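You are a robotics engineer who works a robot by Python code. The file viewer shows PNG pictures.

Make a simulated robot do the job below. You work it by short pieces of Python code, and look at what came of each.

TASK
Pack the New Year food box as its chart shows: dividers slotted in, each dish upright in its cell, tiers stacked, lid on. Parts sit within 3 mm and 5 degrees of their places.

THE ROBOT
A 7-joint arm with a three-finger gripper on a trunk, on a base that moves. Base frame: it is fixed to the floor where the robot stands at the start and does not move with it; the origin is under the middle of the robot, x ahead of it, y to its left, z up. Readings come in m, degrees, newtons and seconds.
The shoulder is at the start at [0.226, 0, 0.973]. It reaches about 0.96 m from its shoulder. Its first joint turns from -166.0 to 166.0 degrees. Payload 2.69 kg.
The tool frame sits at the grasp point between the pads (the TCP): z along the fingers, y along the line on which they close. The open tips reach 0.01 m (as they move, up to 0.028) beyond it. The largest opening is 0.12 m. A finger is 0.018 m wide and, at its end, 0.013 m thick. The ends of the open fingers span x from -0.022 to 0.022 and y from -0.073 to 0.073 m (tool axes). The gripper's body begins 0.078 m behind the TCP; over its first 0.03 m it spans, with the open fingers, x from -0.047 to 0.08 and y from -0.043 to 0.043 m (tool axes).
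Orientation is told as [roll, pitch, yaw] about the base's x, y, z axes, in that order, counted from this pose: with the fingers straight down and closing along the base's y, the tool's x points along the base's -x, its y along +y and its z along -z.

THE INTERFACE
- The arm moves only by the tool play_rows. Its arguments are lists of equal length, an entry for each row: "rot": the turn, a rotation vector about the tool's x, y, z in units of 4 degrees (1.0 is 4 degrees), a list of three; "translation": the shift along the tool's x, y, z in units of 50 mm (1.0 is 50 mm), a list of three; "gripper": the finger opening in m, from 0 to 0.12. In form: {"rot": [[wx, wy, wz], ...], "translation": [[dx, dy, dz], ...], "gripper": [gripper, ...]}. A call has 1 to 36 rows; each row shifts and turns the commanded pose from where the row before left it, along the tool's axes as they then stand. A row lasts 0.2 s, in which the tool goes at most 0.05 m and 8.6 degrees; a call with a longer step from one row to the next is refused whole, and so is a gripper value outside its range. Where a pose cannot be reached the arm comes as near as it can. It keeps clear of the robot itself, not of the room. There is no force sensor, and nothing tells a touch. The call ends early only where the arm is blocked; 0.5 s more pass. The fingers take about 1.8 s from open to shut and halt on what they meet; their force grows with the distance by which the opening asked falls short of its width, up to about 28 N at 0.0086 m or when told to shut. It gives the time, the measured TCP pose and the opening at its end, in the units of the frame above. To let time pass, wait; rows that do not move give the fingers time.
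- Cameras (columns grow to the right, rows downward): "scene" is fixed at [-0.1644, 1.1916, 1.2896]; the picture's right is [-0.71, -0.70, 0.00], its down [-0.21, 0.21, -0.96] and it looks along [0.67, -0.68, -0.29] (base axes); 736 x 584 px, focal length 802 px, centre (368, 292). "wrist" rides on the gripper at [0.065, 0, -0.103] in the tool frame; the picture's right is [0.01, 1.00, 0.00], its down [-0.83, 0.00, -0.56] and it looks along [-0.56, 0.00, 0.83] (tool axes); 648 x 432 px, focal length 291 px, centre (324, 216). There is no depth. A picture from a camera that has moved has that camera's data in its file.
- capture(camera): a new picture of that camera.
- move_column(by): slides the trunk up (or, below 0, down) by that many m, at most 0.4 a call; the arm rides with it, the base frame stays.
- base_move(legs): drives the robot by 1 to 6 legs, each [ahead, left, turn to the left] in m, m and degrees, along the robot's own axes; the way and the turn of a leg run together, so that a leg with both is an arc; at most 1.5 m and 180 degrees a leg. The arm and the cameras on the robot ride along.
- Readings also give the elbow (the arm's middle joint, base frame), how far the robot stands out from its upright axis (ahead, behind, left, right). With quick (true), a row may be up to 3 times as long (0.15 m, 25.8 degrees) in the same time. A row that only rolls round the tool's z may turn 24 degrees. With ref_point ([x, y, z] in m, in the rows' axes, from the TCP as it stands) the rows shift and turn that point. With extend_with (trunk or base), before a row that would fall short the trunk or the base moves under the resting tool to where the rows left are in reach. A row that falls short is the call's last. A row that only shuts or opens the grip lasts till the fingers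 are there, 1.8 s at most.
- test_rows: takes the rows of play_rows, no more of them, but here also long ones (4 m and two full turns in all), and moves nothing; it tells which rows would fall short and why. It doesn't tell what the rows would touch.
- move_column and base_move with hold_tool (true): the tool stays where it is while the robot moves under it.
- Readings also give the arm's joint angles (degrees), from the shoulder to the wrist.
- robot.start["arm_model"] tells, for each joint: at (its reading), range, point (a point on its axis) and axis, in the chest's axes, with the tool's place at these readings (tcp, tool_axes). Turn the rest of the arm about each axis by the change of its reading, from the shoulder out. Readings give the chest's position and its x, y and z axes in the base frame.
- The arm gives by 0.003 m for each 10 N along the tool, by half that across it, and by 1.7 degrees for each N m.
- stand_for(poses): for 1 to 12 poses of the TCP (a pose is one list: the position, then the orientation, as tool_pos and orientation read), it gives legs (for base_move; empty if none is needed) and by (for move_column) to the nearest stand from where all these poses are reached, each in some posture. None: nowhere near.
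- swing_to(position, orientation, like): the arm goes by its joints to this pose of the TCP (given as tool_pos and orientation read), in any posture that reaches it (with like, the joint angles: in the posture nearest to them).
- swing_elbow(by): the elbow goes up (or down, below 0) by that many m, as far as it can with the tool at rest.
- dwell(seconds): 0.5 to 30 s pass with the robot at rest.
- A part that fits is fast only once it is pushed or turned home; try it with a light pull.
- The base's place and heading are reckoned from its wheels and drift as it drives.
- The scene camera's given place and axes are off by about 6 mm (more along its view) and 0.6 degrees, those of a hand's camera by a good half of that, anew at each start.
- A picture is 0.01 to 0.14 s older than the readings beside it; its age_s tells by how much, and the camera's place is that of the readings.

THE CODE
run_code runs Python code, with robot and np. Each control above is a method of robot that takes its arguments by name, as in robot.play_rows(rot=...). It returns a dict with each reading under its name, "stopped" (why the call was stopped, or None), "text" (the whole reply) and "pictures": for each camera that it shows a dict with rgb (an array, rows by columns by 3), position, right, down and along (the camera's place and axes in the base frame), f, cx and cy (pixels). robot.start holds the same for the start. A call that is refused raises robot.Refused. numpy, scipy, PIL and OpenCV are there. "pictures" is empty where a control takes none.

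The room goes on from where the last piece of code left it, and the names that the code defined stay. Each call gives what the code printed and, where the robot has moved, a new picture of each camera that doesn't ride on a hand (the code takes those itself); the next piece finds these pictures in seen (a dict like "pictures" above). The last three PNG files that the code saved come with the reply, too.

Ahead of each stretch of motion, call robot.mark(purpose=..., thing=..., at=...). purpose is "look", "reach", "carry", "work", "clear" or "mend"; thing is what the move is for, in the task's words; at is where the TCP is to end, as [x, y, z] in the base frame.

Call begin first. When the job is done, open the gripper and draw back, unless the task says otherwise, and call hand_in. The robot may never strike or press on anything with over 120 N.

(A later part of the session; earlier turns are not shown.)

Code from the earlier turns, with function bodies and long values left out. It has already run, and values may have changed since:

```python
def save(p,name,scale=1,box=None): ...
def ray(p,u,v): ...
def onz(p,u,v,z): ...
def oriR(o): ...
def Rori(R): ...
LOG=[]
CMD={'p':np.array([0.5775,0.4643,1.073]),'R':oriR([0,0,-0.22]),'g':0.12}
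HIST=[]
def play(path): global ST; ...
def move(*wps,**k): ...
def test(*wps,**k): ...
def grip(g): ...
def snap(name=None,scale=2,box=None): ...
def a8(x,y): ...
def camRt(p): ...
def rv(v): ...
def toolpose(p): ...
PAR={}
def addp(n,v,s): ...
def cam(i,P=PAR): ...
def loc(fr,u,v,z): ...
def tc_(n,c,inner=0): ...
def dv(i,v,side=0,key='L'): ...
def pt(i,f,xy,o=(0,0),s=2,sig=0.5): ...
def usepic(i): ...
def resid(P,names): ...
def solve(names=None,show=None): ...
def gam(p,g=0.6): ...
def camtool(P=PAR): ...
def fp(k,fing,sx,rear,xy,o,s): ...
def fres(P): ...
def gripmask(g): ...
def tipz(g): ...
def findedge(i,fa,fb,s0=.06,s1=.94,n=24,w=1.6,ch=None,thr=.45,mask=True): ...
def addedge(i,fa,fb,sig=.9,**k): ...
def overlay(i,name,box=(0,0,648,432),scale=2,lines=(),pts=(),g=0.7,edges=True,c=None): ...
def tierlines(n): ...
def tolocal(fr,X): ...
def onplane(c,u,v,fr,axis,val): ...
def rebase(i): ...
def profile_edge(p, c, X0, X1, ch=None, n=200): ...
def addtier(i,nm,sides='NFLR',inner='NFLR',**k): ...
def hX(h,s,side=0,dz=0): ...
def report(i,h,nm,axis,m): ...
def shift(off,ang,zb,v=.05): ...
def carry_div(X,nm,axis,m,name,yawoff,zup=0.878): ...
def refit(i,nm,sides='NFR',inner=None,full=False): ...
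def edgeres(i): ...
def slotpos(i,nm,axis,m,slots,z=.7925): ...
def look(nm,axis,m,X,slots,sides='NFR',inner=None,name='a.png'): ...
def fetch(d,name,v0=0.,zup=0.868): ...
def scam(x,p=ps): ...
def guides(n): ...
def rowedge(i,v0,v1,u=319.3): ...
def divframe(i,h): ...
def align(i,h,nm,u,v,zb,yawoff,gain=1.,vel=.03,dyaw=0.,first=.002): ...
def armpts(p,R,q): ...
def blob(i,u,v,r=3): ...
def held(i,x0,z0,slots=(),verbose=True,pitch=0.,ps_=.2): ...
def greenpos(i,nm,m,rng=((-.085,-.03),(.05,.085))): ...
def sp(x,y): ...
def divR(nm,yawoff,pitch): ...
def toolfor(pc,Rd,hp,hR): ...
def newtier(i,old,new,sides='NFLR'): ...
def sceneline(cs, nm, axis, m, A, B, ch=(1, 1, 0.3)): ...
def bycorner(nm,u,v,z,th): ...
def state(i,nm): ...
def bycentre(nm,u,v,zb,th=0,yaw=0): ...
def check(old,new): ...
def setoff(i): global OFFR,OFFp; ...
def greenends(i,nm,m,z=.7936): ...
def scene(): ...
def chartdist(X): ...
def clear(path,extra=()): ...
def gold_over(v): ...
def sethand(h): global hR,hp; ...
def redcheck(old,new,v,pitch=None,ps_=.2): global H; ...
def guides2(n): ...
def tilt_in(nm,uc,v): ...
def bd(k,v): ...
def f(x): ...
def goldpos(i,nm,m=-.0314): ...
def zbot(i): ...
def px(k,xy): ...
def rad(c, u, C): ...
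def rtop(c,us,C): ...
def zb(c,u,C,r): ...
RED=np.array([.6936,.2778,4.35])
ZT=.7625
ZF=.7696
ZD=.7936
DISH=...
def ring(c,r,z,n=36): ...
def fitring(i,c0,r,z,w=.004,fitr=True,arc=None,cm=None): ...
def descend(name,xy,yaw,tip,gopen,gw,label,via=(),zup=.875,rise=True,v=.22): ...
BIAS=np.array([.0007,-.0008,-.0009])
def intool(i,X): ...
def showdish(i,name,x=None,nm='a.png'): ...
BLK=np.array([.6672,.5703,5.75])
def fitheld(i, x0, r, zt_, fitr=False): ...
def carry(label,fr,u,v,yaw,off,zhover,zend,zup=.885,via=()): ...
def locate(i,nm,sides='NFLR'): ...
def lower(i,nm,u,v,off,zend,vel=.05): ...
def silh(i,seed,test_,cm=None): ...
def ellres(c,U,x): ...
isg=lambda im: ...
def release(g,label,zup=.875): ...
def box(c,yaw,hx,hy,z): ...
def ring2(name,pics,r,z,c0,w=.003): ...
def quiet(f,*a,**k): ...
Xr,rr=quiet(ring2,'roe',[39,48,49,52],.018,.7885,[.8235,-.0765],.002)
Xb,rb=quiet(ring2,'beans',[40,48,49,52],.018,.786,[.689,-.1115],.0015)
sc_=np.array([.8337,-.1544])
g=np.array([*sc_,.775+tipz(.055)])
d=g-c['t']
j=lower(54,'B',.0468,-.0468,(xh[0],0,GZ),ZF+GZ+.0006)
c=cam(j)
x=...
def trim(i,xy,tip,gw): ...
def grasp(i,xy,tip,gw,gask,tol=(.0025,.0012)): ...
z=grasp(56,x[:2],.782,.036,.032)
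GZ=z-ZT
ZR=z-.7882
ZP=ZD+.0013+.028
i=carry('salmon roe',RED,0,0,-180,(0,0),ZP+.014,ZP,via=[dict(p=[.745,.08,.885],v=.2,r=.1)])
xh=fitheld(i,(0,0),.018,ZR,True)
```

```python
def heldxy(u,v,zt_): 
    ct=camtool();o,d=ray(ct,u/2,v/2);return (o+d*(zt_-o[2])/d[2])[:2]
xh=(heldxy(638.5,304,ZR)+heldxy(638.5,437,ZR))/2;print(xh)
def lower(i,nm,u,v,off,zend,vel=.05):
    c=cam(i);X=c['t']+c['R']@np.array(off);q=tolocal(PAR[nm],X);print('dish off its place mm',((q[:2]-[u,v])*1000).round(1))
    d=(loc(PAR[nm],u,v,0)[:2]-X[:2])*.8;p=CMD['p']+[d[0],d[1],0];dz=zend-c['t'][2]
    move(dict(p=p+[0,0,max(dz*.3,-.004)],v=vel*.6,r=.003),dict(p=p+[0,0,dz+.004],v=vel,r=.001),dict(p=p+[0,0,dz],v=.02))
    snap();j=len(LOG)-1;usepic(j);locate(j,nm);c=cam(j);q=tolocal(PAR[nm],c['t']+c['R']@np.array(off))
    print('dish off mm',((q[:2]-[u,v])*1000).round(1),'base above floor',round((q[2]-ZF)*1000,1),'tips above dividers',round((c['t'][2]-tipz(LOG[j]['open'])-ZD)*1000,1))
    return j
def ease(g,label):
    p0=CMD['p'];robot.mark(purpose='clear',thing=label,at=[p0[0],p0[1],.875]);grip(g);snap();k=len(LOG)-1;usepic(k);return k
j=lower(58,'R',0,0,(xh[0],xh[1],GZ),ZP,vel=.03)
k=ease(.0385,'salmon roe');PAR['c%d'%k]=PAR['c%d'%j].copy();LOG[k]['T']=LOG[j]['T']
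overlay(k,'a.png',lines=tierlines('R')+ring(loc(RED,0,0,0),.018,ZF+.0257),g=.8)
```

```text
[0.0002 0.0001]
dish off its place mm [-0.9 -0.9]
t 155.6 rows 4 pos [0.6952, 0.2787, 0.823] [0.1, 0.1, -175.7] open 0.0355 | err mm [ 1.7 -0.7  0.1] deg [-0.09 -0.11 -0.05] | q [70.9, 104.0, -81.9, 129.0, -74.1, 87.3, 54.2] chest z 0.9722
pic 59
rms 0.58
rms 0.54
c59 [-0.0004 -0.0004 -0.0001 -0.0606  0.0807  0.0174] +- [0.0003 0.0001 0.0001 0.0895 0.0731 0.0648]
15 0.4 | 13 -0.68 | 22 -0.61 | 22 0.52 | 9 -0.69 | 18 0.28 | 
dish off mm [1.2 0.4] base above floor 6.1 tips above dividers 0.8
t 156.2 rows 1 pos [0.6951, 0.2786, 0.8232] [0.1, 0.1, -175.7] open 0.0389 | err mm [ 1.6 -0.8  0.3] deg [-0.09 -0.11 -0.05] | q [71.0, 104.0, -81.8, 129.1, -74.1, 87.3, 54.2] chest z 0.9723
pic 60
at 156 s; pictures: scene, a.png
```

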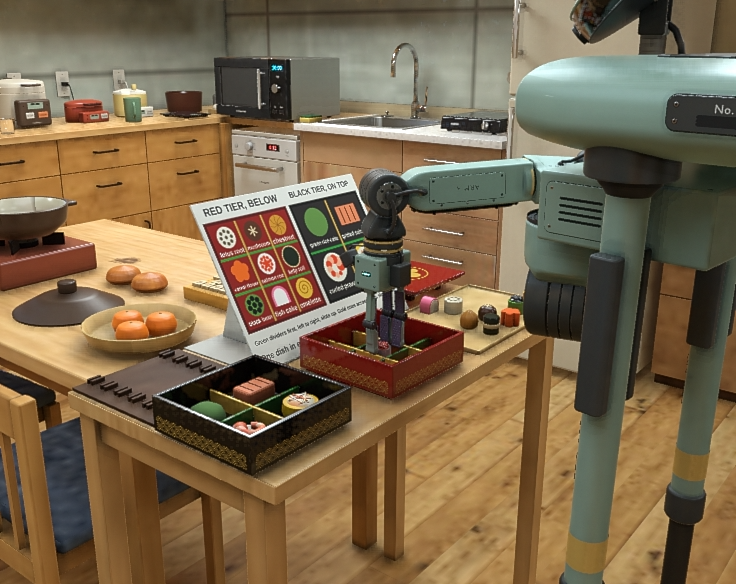

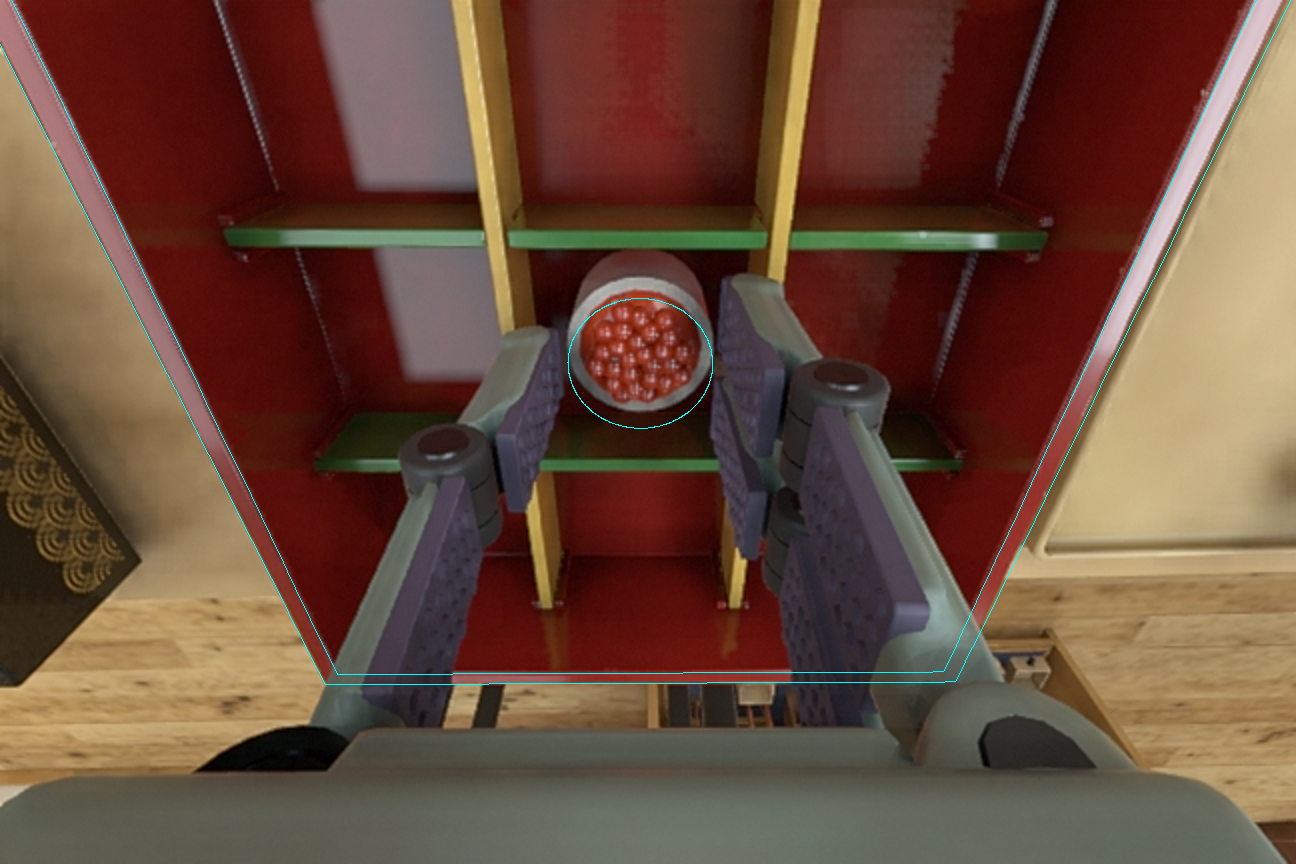

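```python
import inspect
print([k for k in PAR])
snap()
i=len(LOG)-1
RED=PAR['R']
overlay(i,'a.png',box=(174,60,474,300),scale=4,lines=tierlines('R')+ring(loc(RED,0,0,0)[:2],.018,ZF+.0257),g=.8,edges=False)
overlay(59,'b.png',box=(174,60,474,300),scale=4,lines=tierlines('R')+ring(loc(RED,0,0,0)[:2],.018,ZF+.0257),g=.8,edges=False)
save(robot.capture(camera='scene')['pictures']['scene'],'c.png',2)
```

```text
['mt', 'mr', 'red', 'blk', 'W', 'wall', 'ztop', 'dzb', 'rack', 'pitch', 'L', 'th', 'zd', 'zd2', 'slot', 'd0', 'd1', 'd2', 'd3', 'd4', 'd5', 'c0', 'c1', 'c2', 'fw', 'fs', 'fl', 'fy', 'ft', 'fa', 'c3', 'c5', 'c6', 'c7', 'c8', 'c9', 'c10', 'c11', 'c12', 'c13', 'blk2', 'c14', 'c15', 'c16', 'c17', 'c18', 'c19', 'c20', 'c21', 'blk3', 'c22', 'blk4', 'c23', 'blk5', 'c24', 'blk6', 'c25', 'blk7', 'c26', 'blk8', 'c27', 'c28', 'red2', 'c29', 'red3', 'c30', 'red4', 'c31', 'red5', 'c32', 'red6', 'c33', 'board', 'c34', 'red7', 'c35', 'red8', 'c36', 'red9', 'c37', 'red10', 'c38', 'red11', 'c41', 'c39', 'c40', 'Tkelp', 'Tchestnut', 'Tmushroom', 'Tcarrot', 'Tbeans', 'Tomelette', 'Tlotus', 'Troe', 'Tcitron', 'Tprawn', 'Tsalmon', 'TtrayNL', 'TtrayNR', 'TtrayFL', 'sdx', 'c42', 'c43', 'B', 'R', 'c44', 'c45', 'c46', 'c47', 'c48', 'c49', 'c50', 'c51', 'c52', 'c53', 'c54', 'c55', 'c56', 'c57', 'c58', 'c59', 'c60']
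pic 61
at 156 s; pictures: a.png, b.png, c.png
```

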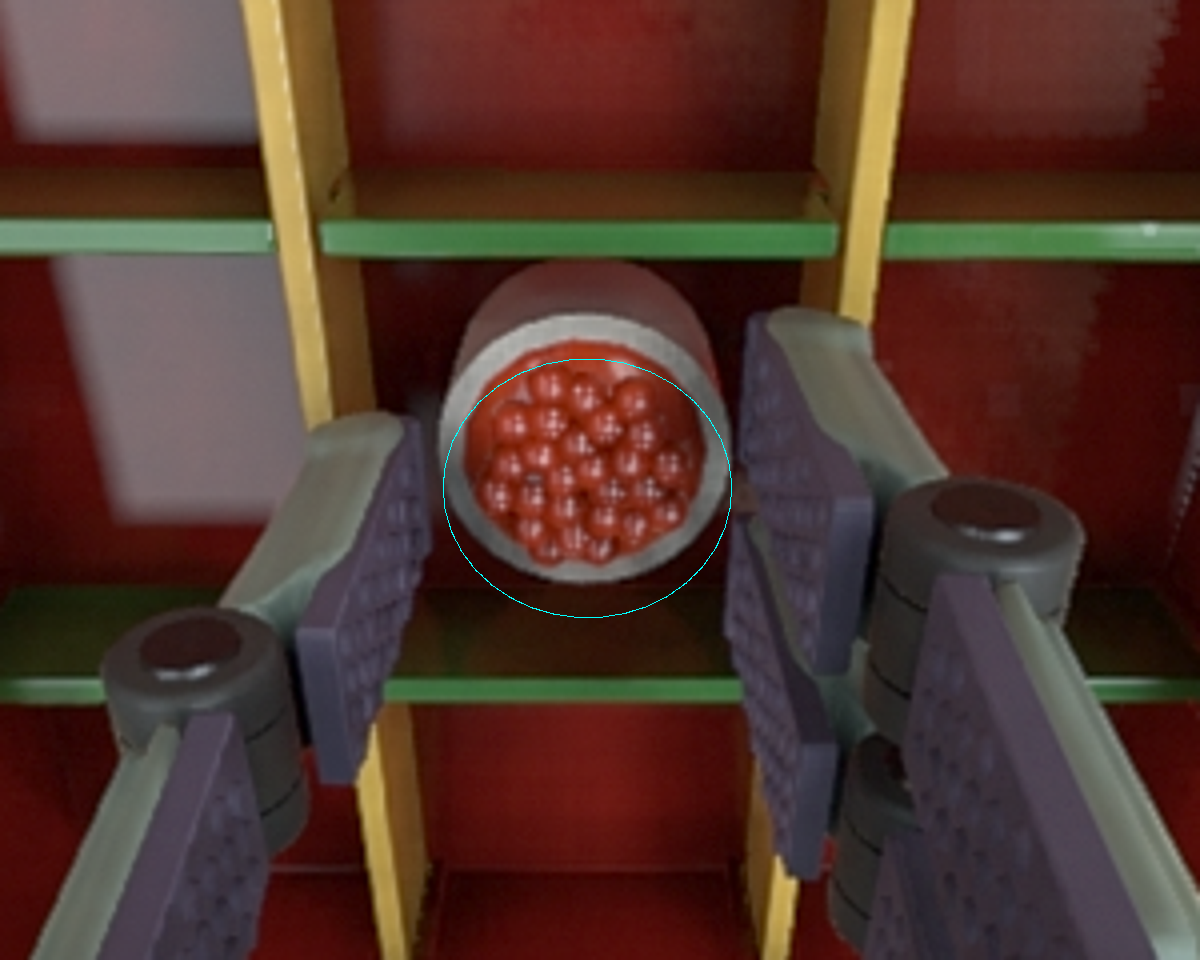

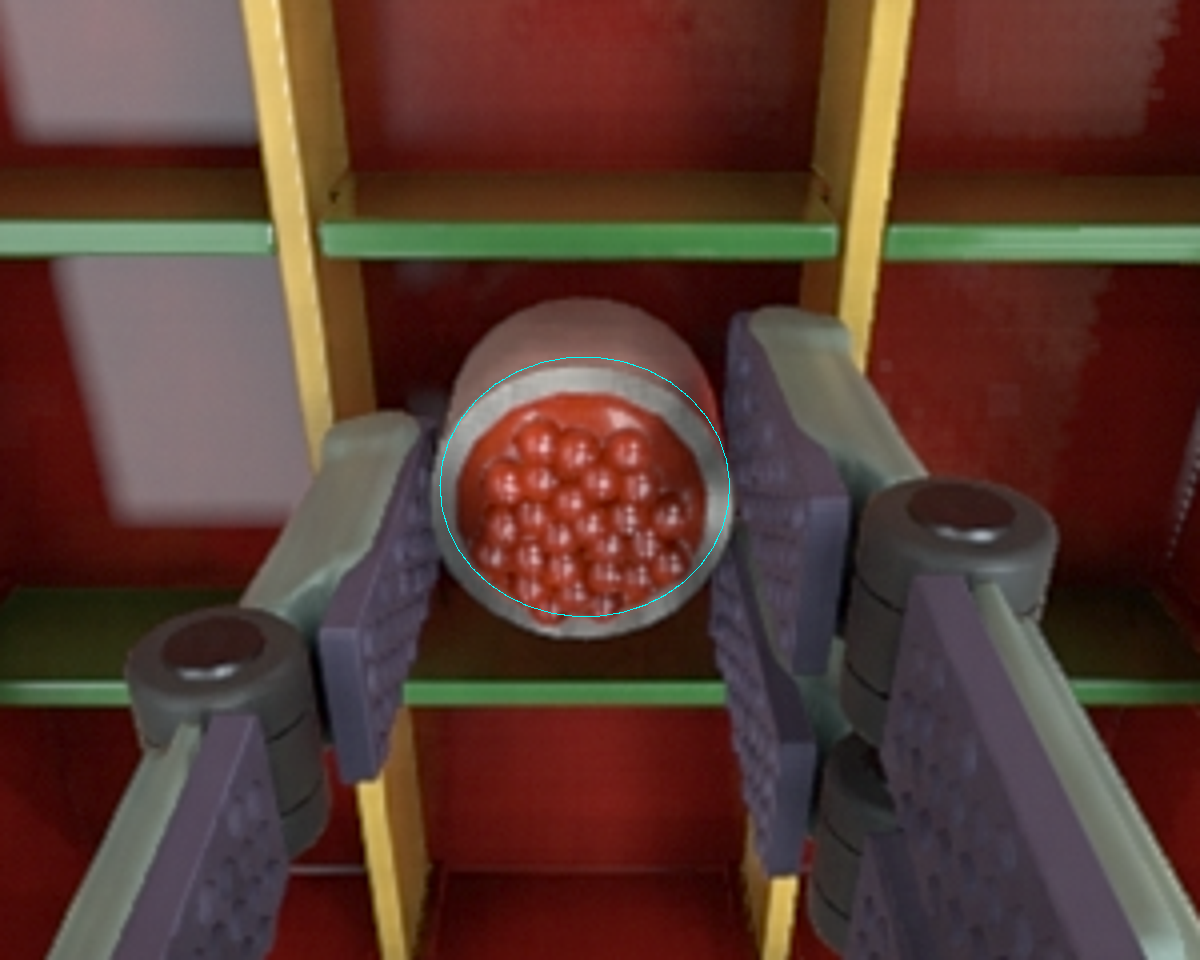

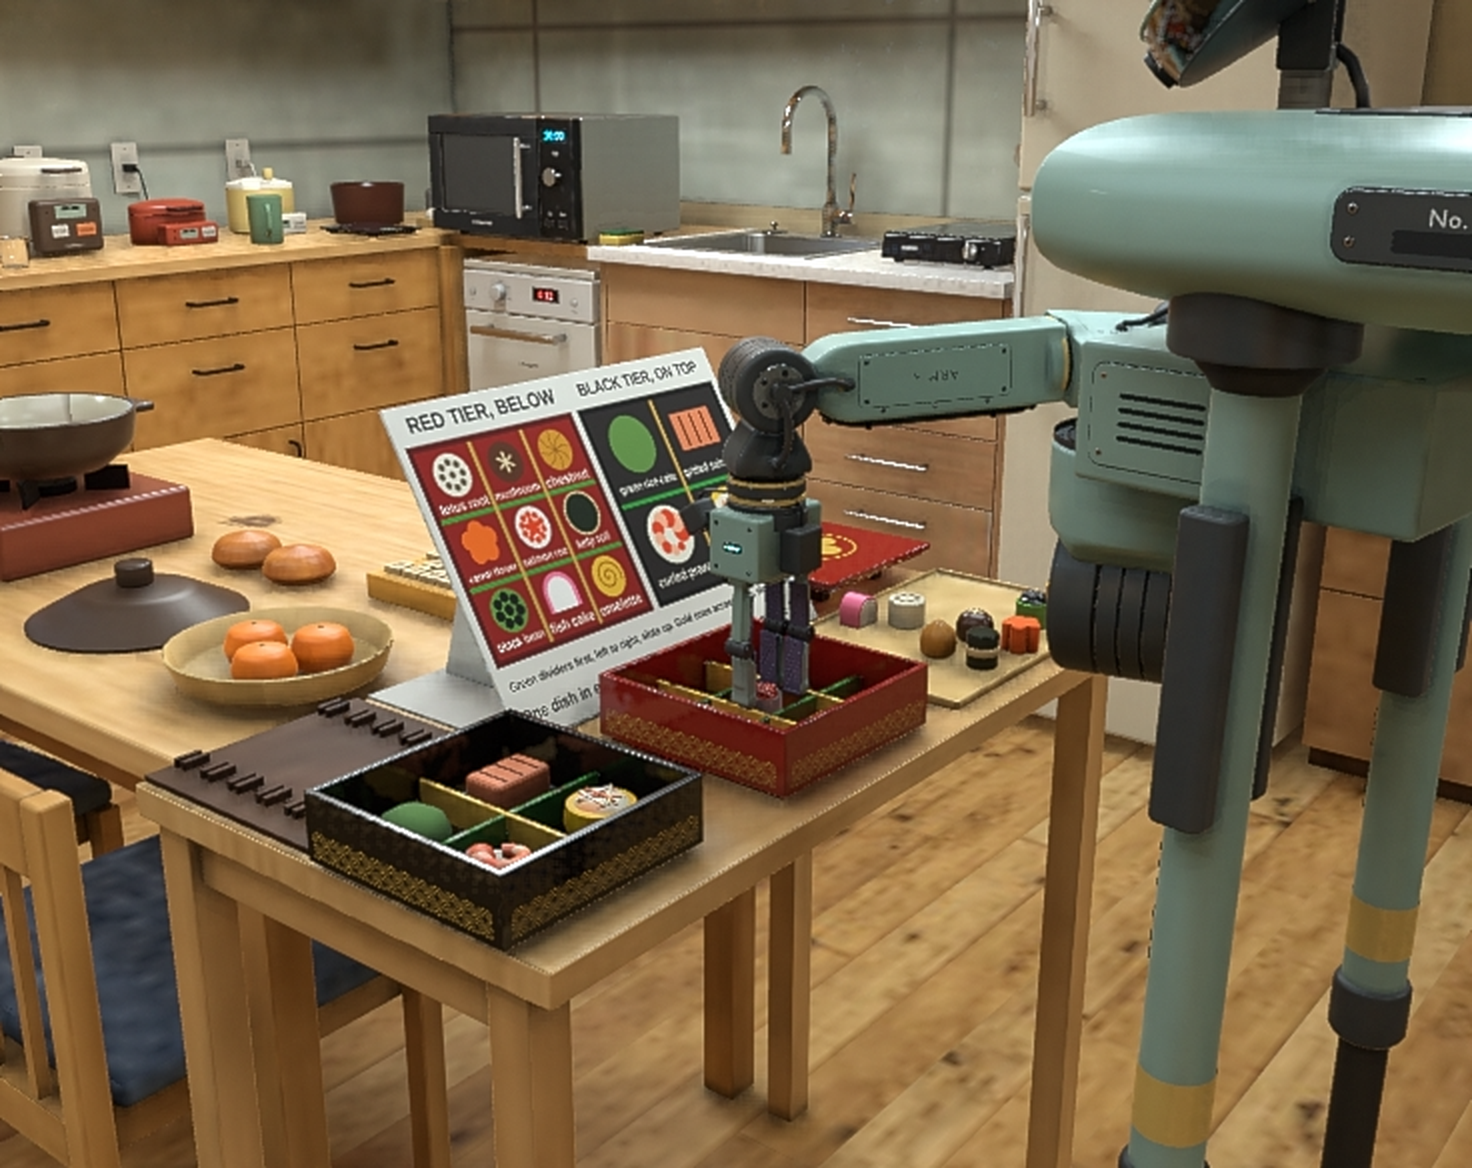

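```python
usepic(61);locate(61,'R')
for i,z in ((61,ZF+.0257),(61,ZF+.0247),(61,ZF+.0267),(59,ZF+.0257+.006)):
    c=cam(i)
    U=np.array([[586,313],[586,583],[440,448],[733,448]]) if i==61 else np.array([[582,365],[582,640],[431,502],[733,502]])
    U=U/4+[174,60]
    X=np.array([onz(c,*u,z) for u in U])
    c0=X.mean(0)
    x=fitring(i,c0[:2],.018,z,w=.0012)
    print(i,z,(tolocal(RED,[x[0],x[1],0])*1000).round(1),x[2], [ (tolocal(RED,p)[:2]*1000).round(1) for p in X])
```

```text
rms 0.67
rms 0.61
c61 [-0.0003 -0.0003 -0.     -0.0623  0.0709  0.0254] +- [0.0003 0.0001 0.0001 0.0897 0.0717 0.0659]
11 0.77 | 14 -0.79 | 21 -0.6 | 21 0.51 | 10 -0.76 | 19 0.32 | 
ring [0.6986 0.2782 0.0179] inliers 68 of 69
61 0.7952999999999999 [ 5. -0.  0.] 0.017874859886219476 [array([23. , -0.2]), array([-13. ,  -0.1]), array([ 6.3, 17.6]), array([  6.3, -18.1])]
ring [0.6982 0.2781 0.018 ] inliers 68 of 69
61 0.7943 [ 4.6 -0.   0. ] 0.018010798371259493 [array([22.7, -0.2]), array([-13.6,  -0.1]), array([ 5.8, 17.7]), array([  5.8, -18.2])]
ring [0.6991 0.2782 0.0177] inliers 68 of 69
61 0.7963 [ 5.5 -0.   0. ] 0.017737043674482183 [array([23.4, -0.2]), array([-12.3,  -0.1]), array([ 6.8, 17.5]), array([  6.7, -17.9])]
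ring [0.6945 0.2783 0.0182] inliers 48 of 47
59 0.8012999999999999 [0.9 0.4 0. ] 0.018166384952671588 [array([19.3,  0.2]), array([-17.7,   0.4]), array([ 2.3, 18.3]), array([  2.2, -17.7])]
at 156 s; pictures: none, as the robot has not moved
```

```python
from PIL import Image
ims=[]
for i,x,zr in ((57,None,.7882),(58,None,None),(59,[0.6945,0.2783],ZF+.0257+.006),(61,[0.6984,0.2782],ZF+.0252)):
    c=cam(i)
    print(i,c['t'].round(4),LOG[i]['open'],Rori(c['R']))
    ln=[]
    if x is not None: ln=ring(x,.018,zr)+ring(x,.018,zr-.0257)
    overlay(i,'t.png',box=(250,110,400,250),scale=5,lines=ln,g=.7,edges=False);ims.append(Image.open('t.png').copy())
W=Image.new('RGB',(1500,1400))
for k,m in enumerate(ims): W.paste(m,((k%2)*750,(k//2)*700))
W.save('a.png')
```

```text
57 [ 0.8244 -0.0776  0.8084] 0.0355 [  -0.0437    0.1762 -175.7042]
58 [0.6924 0.2769 0.8378] 0.0355 [   0.0541    0.1452 -175.6962]
59 [0.6945 0.2784 0.8224] 0.0355 [   0.0463    0.0134 -175.689 ]
61 [0.6944 0.2784 0.8226] 0.0389 [   0.0455    0.0296 -175.6806]
at 156 s; pictures: t.png, a.png
```

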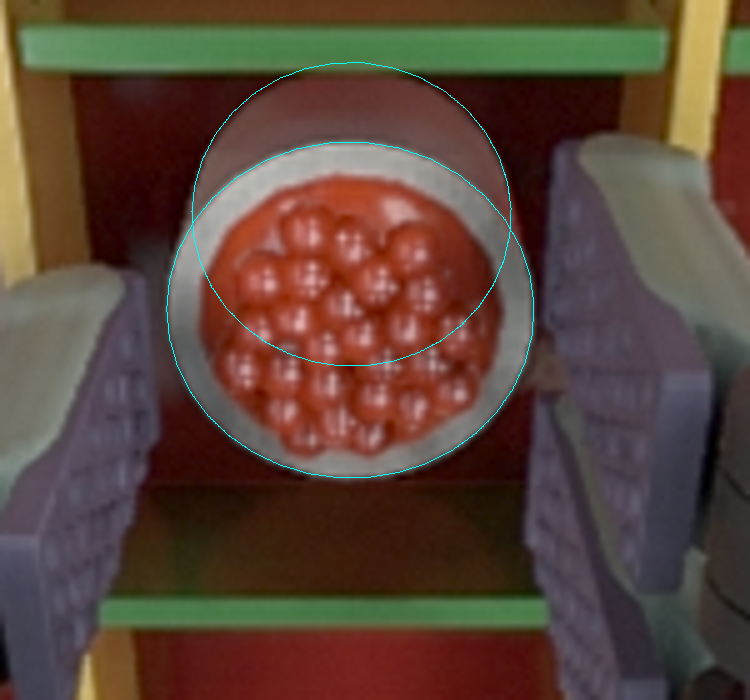

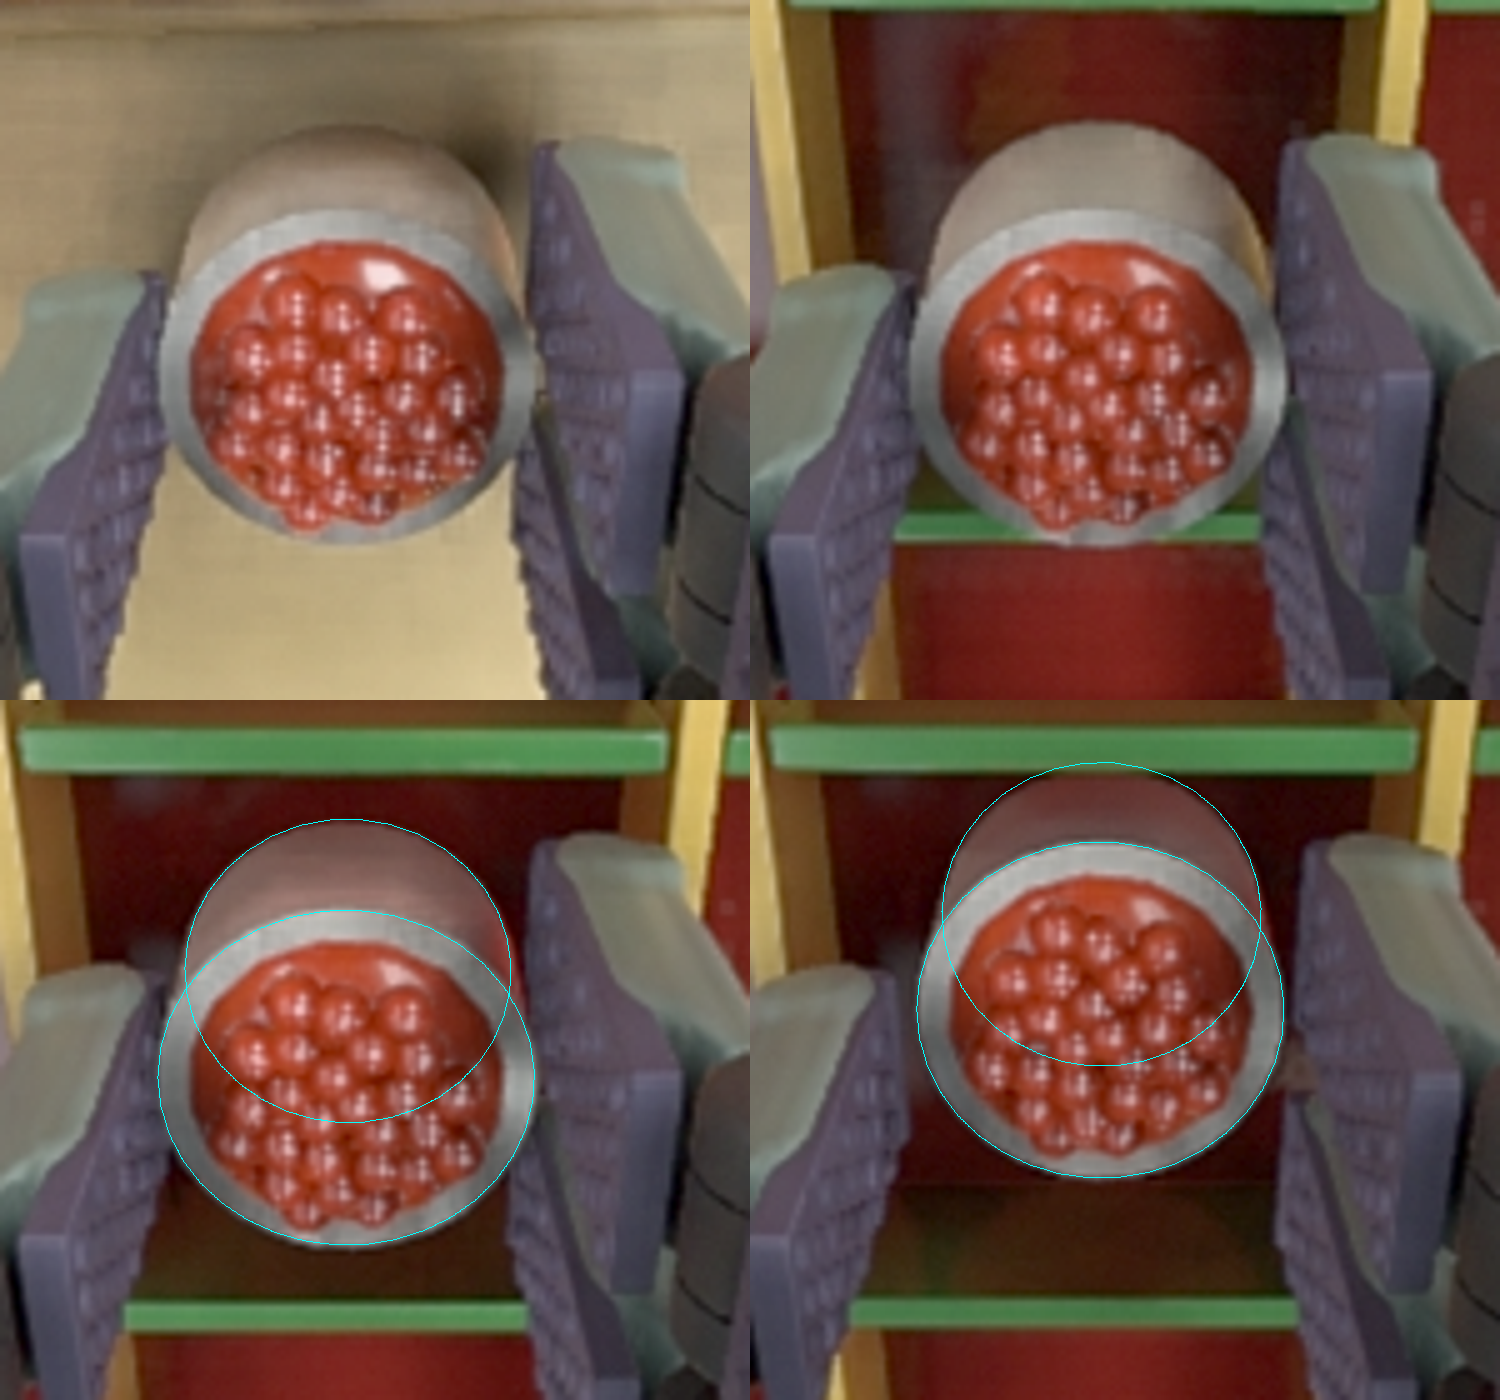

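```python
eu=loc(RED,1,0,0)-loc(RED,0,0,0)
p0=CMD['p'].copy()
robot.mark(purpose='mend',thing='salmon roe',at=(p0-eu*.0046).tolist())
move(dict(p=p0+[0,0,-.0007],g=.0325,v=.01))
grip(.0325)
snap();i=len(LOG)-1;usepic(i);locate(i,'R');print(cam(i)['t'])
overlay(i,'a.png',box=(174,60,474,300),scale=4,lines=ring([0.6984,0.2782],.018,ZF+.0252),g=.8,edges=False)
```

```text
t 161.6 rows 2 pos [0.6951, 0.2793, 0.825] [0.1, 0.2, -175.7] open 0.0326 | err mm [ 1.6 -0.1  2.8] deg [-0.08 -0.21 -0.05] | q [71.0, 104.1, -81.7, 129.0, -74.0, 87.3, 54.2] chest z 0.9723
t 161.9 rows 1 pos [0.6951, 0.2793, 0.825] [0.1, 0.2, -175.7] open 0.0326 | err mm [ 1.6 -0.1  2.8] deg [-0.08 -0.21 -0.05] | q [71.0, 104.1, -81.7, 129.0, -74.0, 87.3, 54.2] chest z 0.9723
pic 62
rms 0.59
rms 0.52
c62 [-0.0002 -0.0005 -0.0006 -0.0507  0.0375  0.0409] +- [0.0003 0.0001 0.0001 0.0872 0.0658 0.0684]
12 0.39 | 11 -0.58 | 16 -0.57 | 23 0.26 | 10 -0.67 | 17 0.34 | 
[0.6945 0.2784 0.824 ]
at 162 s; pictures: scene, a.png
```

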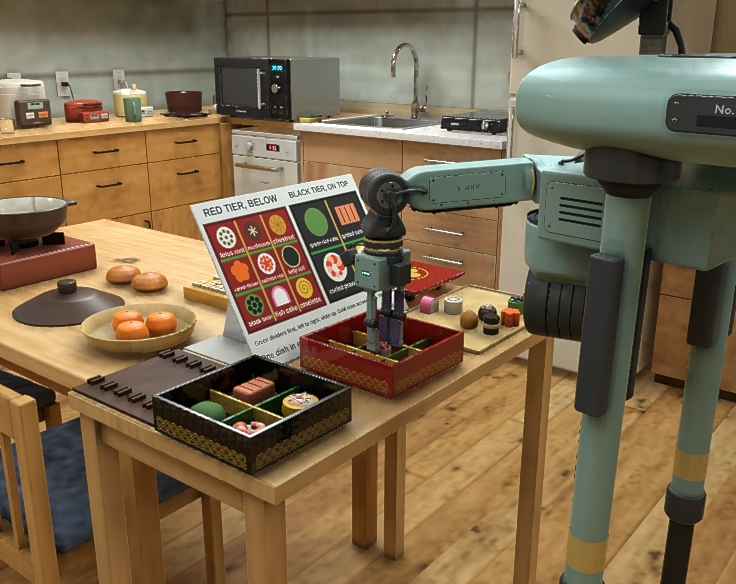

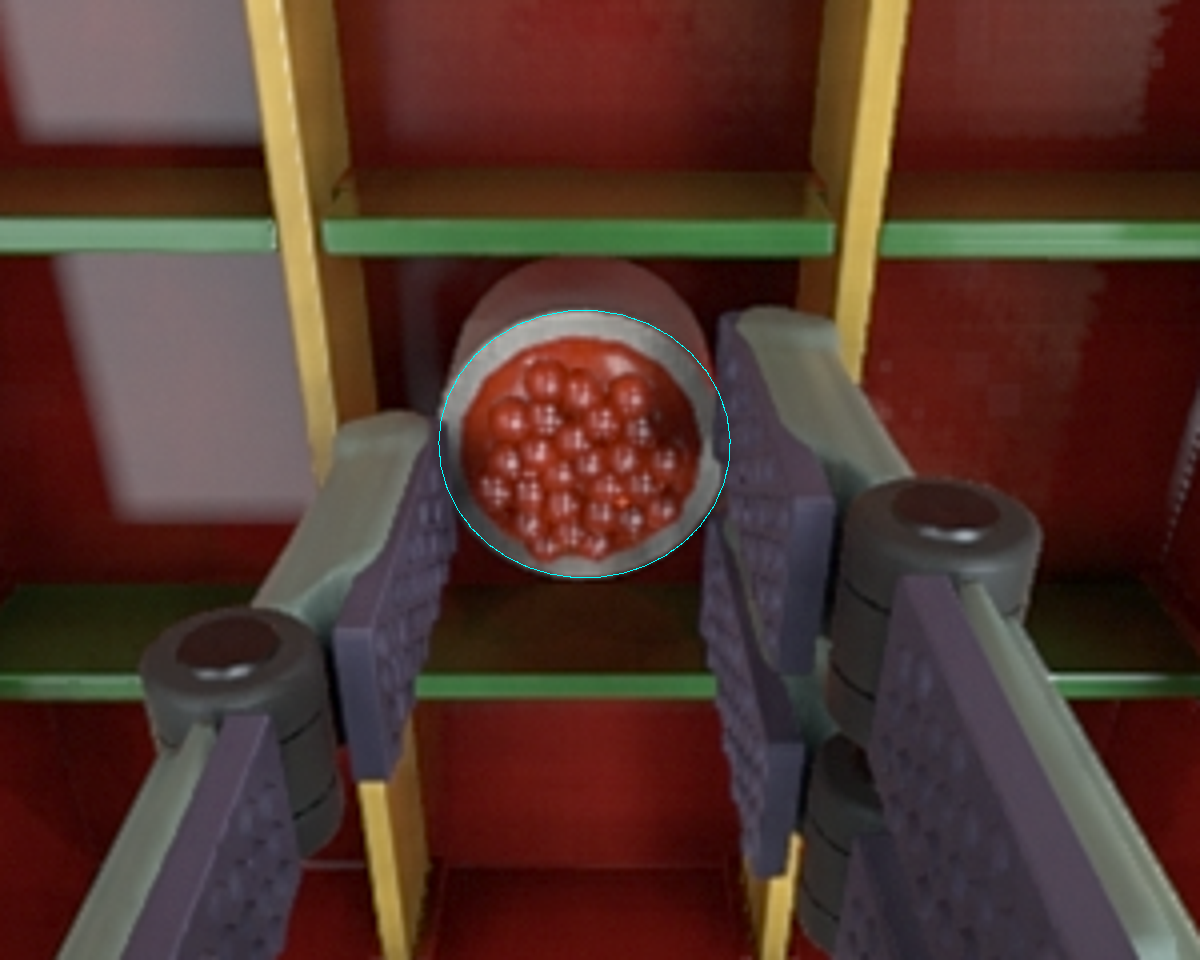

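```python
print([round(h[2][2]*1000,1) for h in HIST[-25:]])
p0=CMD['p'].copy()
move(dict(p=p0-eu*.0045+[0,0,.0005],v=.012))
snap();i=len(LOG)-1;usepic(i);locate(i,'R');print(cam(i)['t'])
x=fitring(i,loc(RED,.002,0,0)[:2],.018,ZF+.0252,w=.004);print(tolocal(RED,[x[0],x[1],0])*1000)
overlay(i,'a.png',box=(174,60,474,300),scale=4,lines=ring(loc(RED,0,0,0)[:2],.018,ZF+.0252),g=.8,edges=False)
```

```text
[np.float64(0.1), np.float64(0.2), np.float64(-0.8), np.float64(-0.9), np.float64(-0.8), np.float64(-0.7), np.float64(-0.9), np.float64(-0.9), np.float64(-1.2), np.float64(-2.3), np.float64(-2.3), np.float64(-0.8), np.float64(1.0), np.float64(1.3), np.float64(-1.6), np.float64(0.6), np.float64(0.7), np.float64(1.9), np.float64(0.9), np.float64(0.1), np.float64(-0.7), np.float64(0.1), np.float64(0.3), np.float64(2.8), np.float64(2.8)]
t 162.8 rows 3 pos [0.6914, 0.2789, 0.8249] [0.0, 0.5, -175.7] open 0.0326 | err mm [ 2.3 -0.2  2.2] deg [ 0.04 -0.5  -0.05] | q [71.4, 104.2, -81.4, 129.8, -74.0, 87.2, 54.7] chest z 0.9723
pic 63
rms 0.63
rms 0.61
c63 [-0.0003 -0.     -0.0004 -0.019   0.0214 -0.0375] +- [0.0003 0.0001 0.0001 0.0769 0.0635 0.0662]
14 0.54 | 12 -0.86 | 23 -0.58 | 20 0.6 | 18 0.42 | 9 -0.6 | 
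[0.6913 0.2784 0.8244]
ring [0.6952 0.2786 0.0179] inliers 47 of 48
[1.6756 0.6643 0.    ]
at 163 s; pictures: scene, a.png
```

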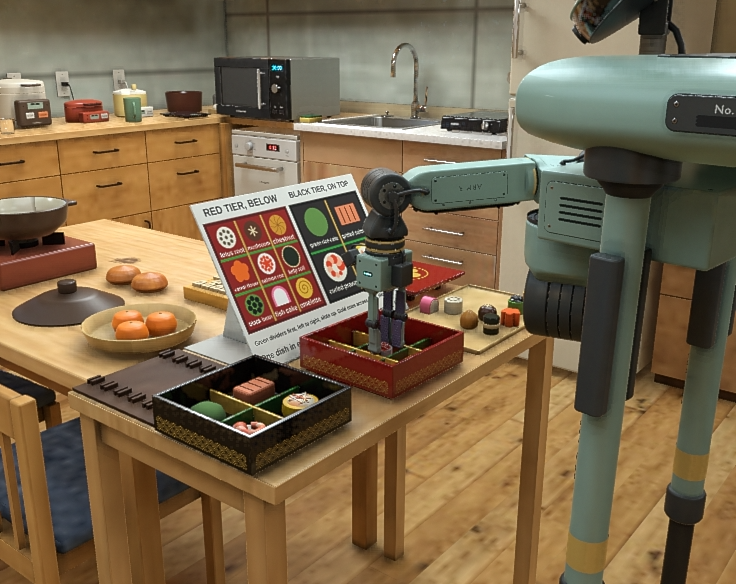

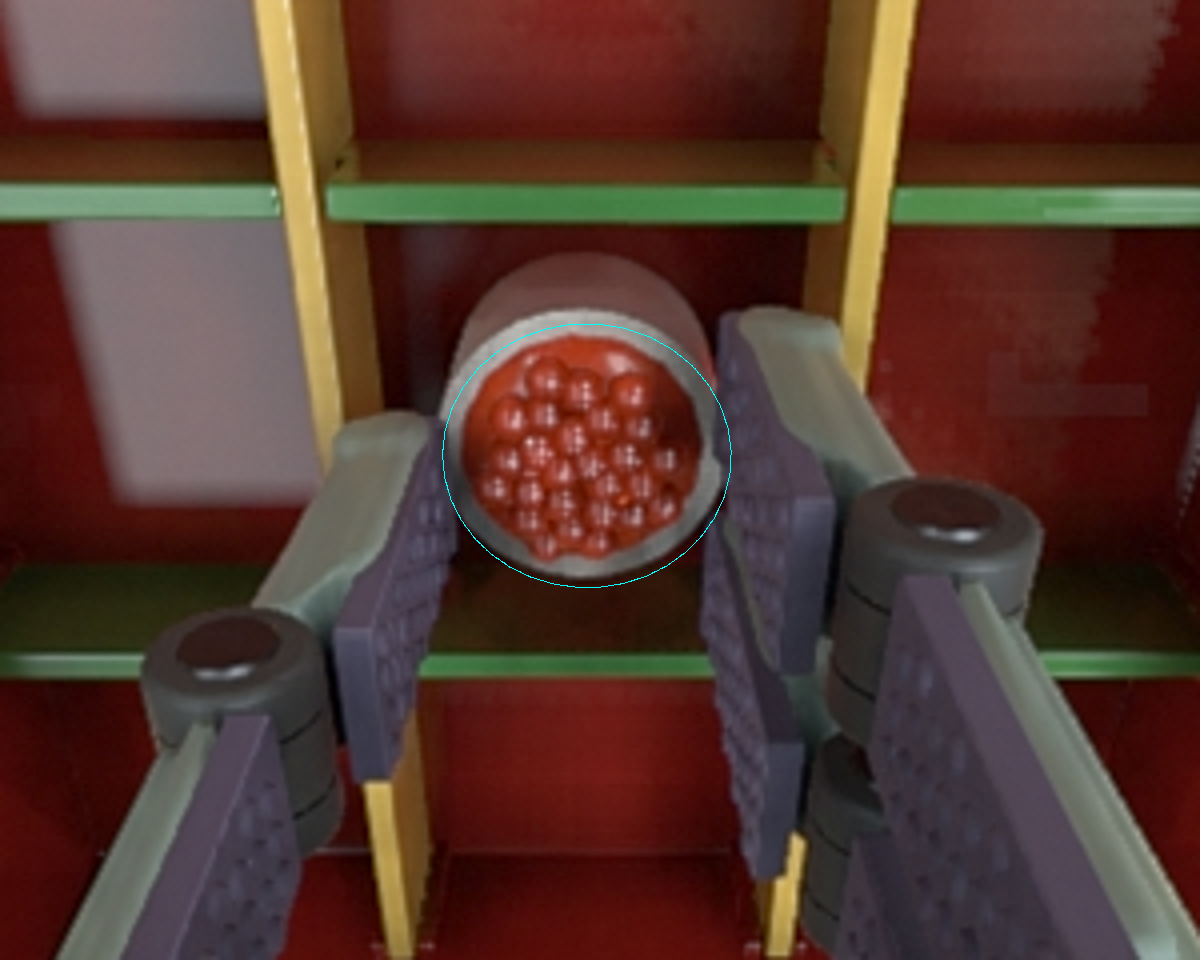

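```python
DISH['roe']['done']=1
p0=CMD['p'].copy()
D=DISH['kelp']
robot.mark(purpose='reach',thing='kelp roll',at=[D['c'][0],D['c'][1],.815])
g=np.array([*D['c'],.7872+tipz(.03)])
move(dict(p=p0+[0,0,.012],g=.037,v=.05,r=.004),dict(p=[p0[0],p0[1],.875],v=.12,r=.025),dict(p=[g[0],g[1],.875],o=[0,0,-175.7],g=.044,v=.22,r=.025),dict(p=g+[0,0,.02],v=.1,r=.005),dict(p=g-BIAS,v=.06))
snap();i=len(LOG)-1;usepic(i)
x=fitring(i,D['c'],D['r'],D['zr'],w=.003);showdish(i,'kelp',x)
```

```text
t 165.8 rows 13 pos [0.657, 0.0203, 0.816] [0.0, 0.1, -175.6] open 0.0433 | err mm [ 0.7 -2.6 -0.1] deg [ 0.01 -0.1   0.1 ] | q [100.0, 97.5, -82.4, 116.3, -80.0, 93.4, 12.5] chest z 0.972
pic 64
ring [0.6574 0.0219 0.0153] inliers 47 of 72
kelp in tool mm [ 0.4 -0.9 53.7] tip above tray 25.8
at 166 s; pictures: scene, a.png
```

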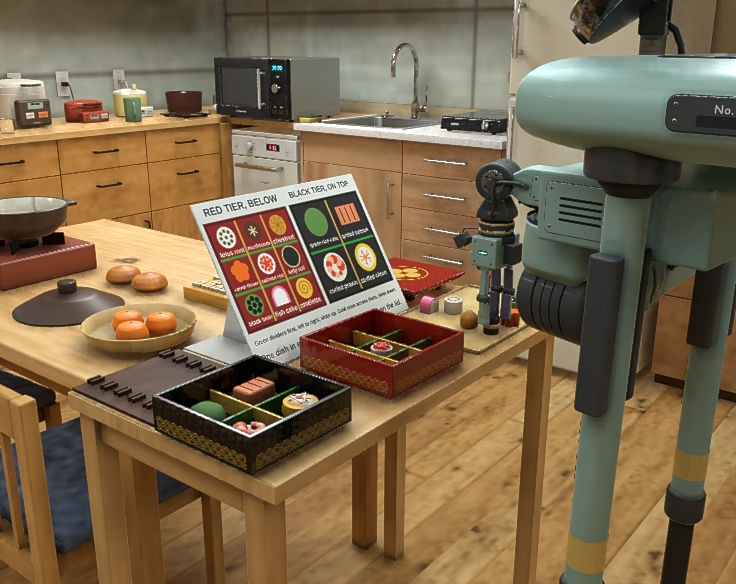

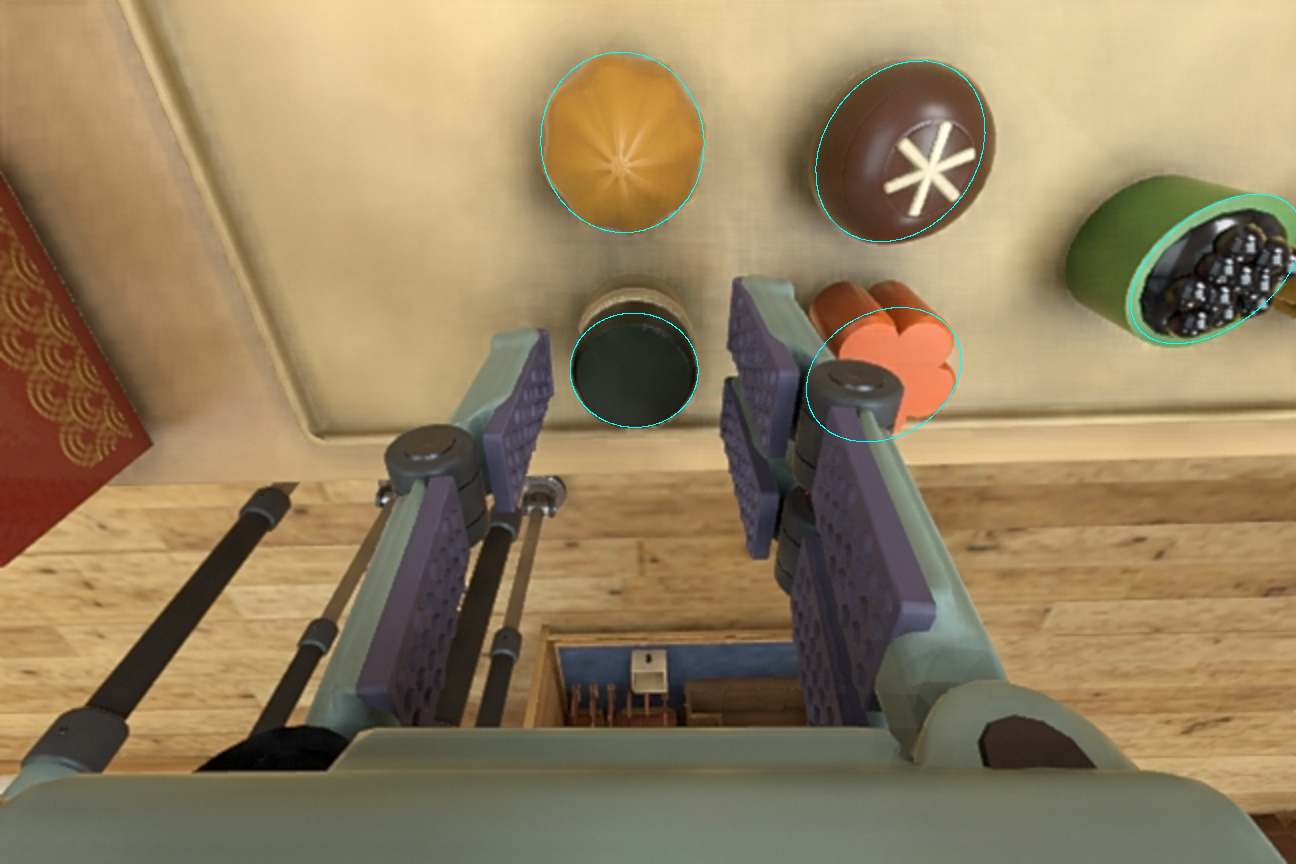

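```python
z0=cam(i)['t'][2]
grip(.0255);snap();j=len(LOG)-1;usepic(j);GZ=(z0+cam(j)['t'][2])/2-ZT;print('GZ',GZ)
xh=fitheld(j,[0.0004,0.0],.0152,GZ-.0324)
off=[xh[0],xh[1]]
i=carry('kelp roll',RED,0,-.0625,-90,off,ZF+GZ+.012,ZF+GZ)
locate(i,'R')
xh2=fitheld(i,off,.0152,GZ-.0324)
overlay(i,'a.png',lines=tierlines('R')+ring(loc(RED,0,-.0625,0)[:2],.015,cam(i)['t'][2]-GZ+.0324)+ring(loc(RED,0,0,0)[:2],.018,ZF+.0252),g=.8,edges=False)
```

```text
t 166.6 rows 1 pos [0.657, 0.0205, 0.816] [0.0, 0.1, -175.6] open 0.0274 | err mm [ 0.7 -2.4 -0.1] deg [ 0.01 -0.1   0.1 ] | q [100.0, 97.4, -82.3, 116.3, -80.0, 93.4, 12.5] chest z 0.972
pic 65
GZ 0.05372108121357844
ring [0.0018 0.0003 0.0164] inliers 18 of 37
t 170.8 rows 19 pos [0.6964, 0.2146, 0.8353] [0.3, 0.2, -85.5] open 0.0266 | err mm [-1.1  0.2 -0.9] deg [ 0.22 -0.28  0.15] | q [78.2, 96.7, -77.3, 126.2, -77.0, 95.8, -45.2] chest z 0.9751
pic 66
rms 0.48
rms 0.47
c66 [-0.0003 -0.0002 -0.0004  0.0231  0.0003 -0.0342] +- [0.0001 0.0002 0.0001 0.0727 0.0762 0.0702]
18 0.59 | 21 -0.46 | 21 0.24 | 16 -0.47 | 5 -0.38 | 4 0.29 | 
ring [0.0017 0.001  0.0163] inliers 19 of 37
at 171 s; pictures: scene, a.png
```

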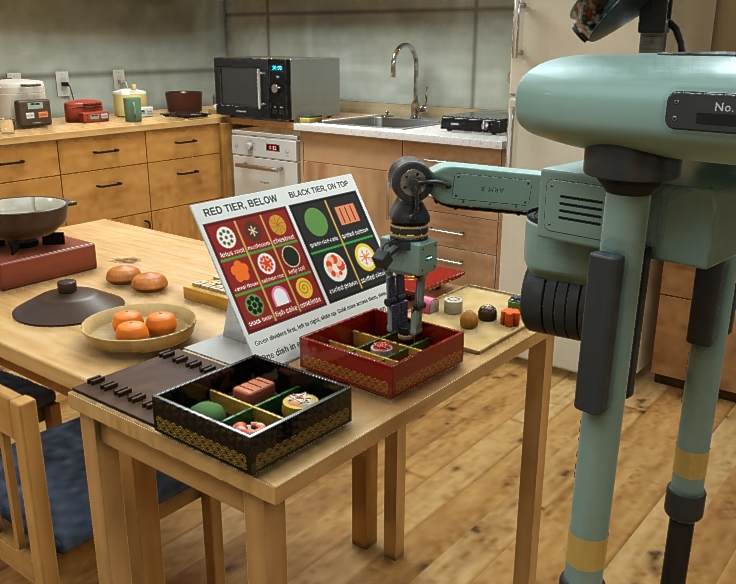

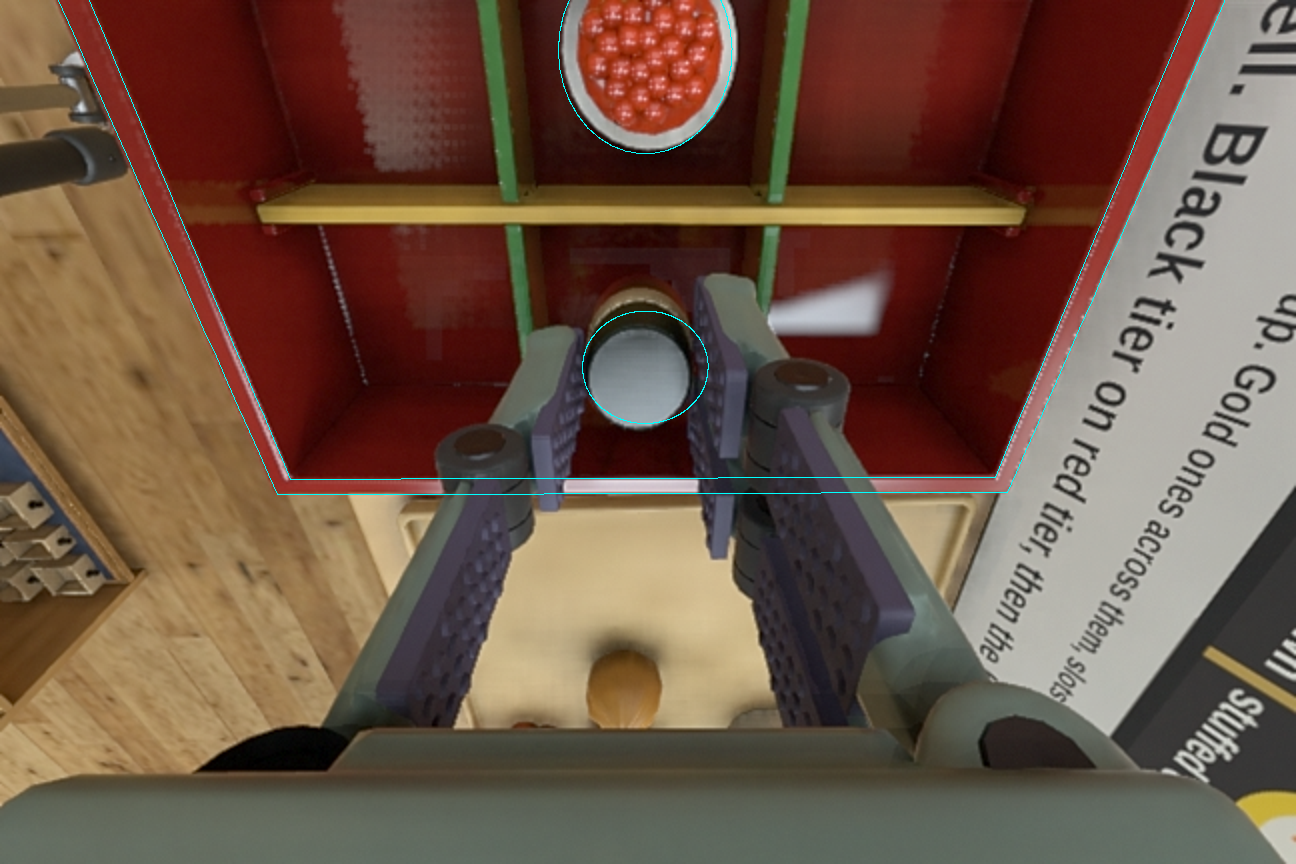

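```python
xh=fitheld(i,heldxy(639,378,GZ-.0324),.012,GZ-.0324,fitr=True)
print(heldxy(639,378,GZ-.0324))
off=[xh[0]*.5+.0002,xh[1]]
j=lower(i,'R',0,-.0625,(off[0],off[1],GZ),ZF+GZ+.0002)
overlay(j,'a.png',box=(174,60,474,300),scale=4,lines=ring(loc(RED,0,-.0625,0)[:2],.012,ZF+.0324),g=.8,edges=False)
```

```text
ring [-0.0015  0.0003  0.0131] inliers 33 of 48
[-0.0007  0.0002]
dish off its place mm [-1.2 -1.7]
t 171.7 rows 3 pos [0.6994, 0.2161, 0.823] [0.2, 0.3, -85.5] open 0.0266 | err mm [ 1.   0.2 -1.2] deg [ 0.31 -0.18  0.15] | q [77.8, 96.0, -78.9, 126.6, -78.5, 94.9, -44.8] chest z 0.9751
pic 67
rms 0.81
rms 0.79
c67 [-0.0003 -0.0001  0.0001 -0.0068  0.0352 -0.0123] +- [0.0001 0.0002 0.0001 0.0708 0.0795 0.0683]
18 -1.13 | 18 1.12 | 20 0.62 | 17 -0.85 | 10 -0.11 | 7 0.14 | 
dish off mm [0.8 0.1] base above floor 0.0 tips above dividers 1.8
at 172 s; pictures: scene, a.png
```

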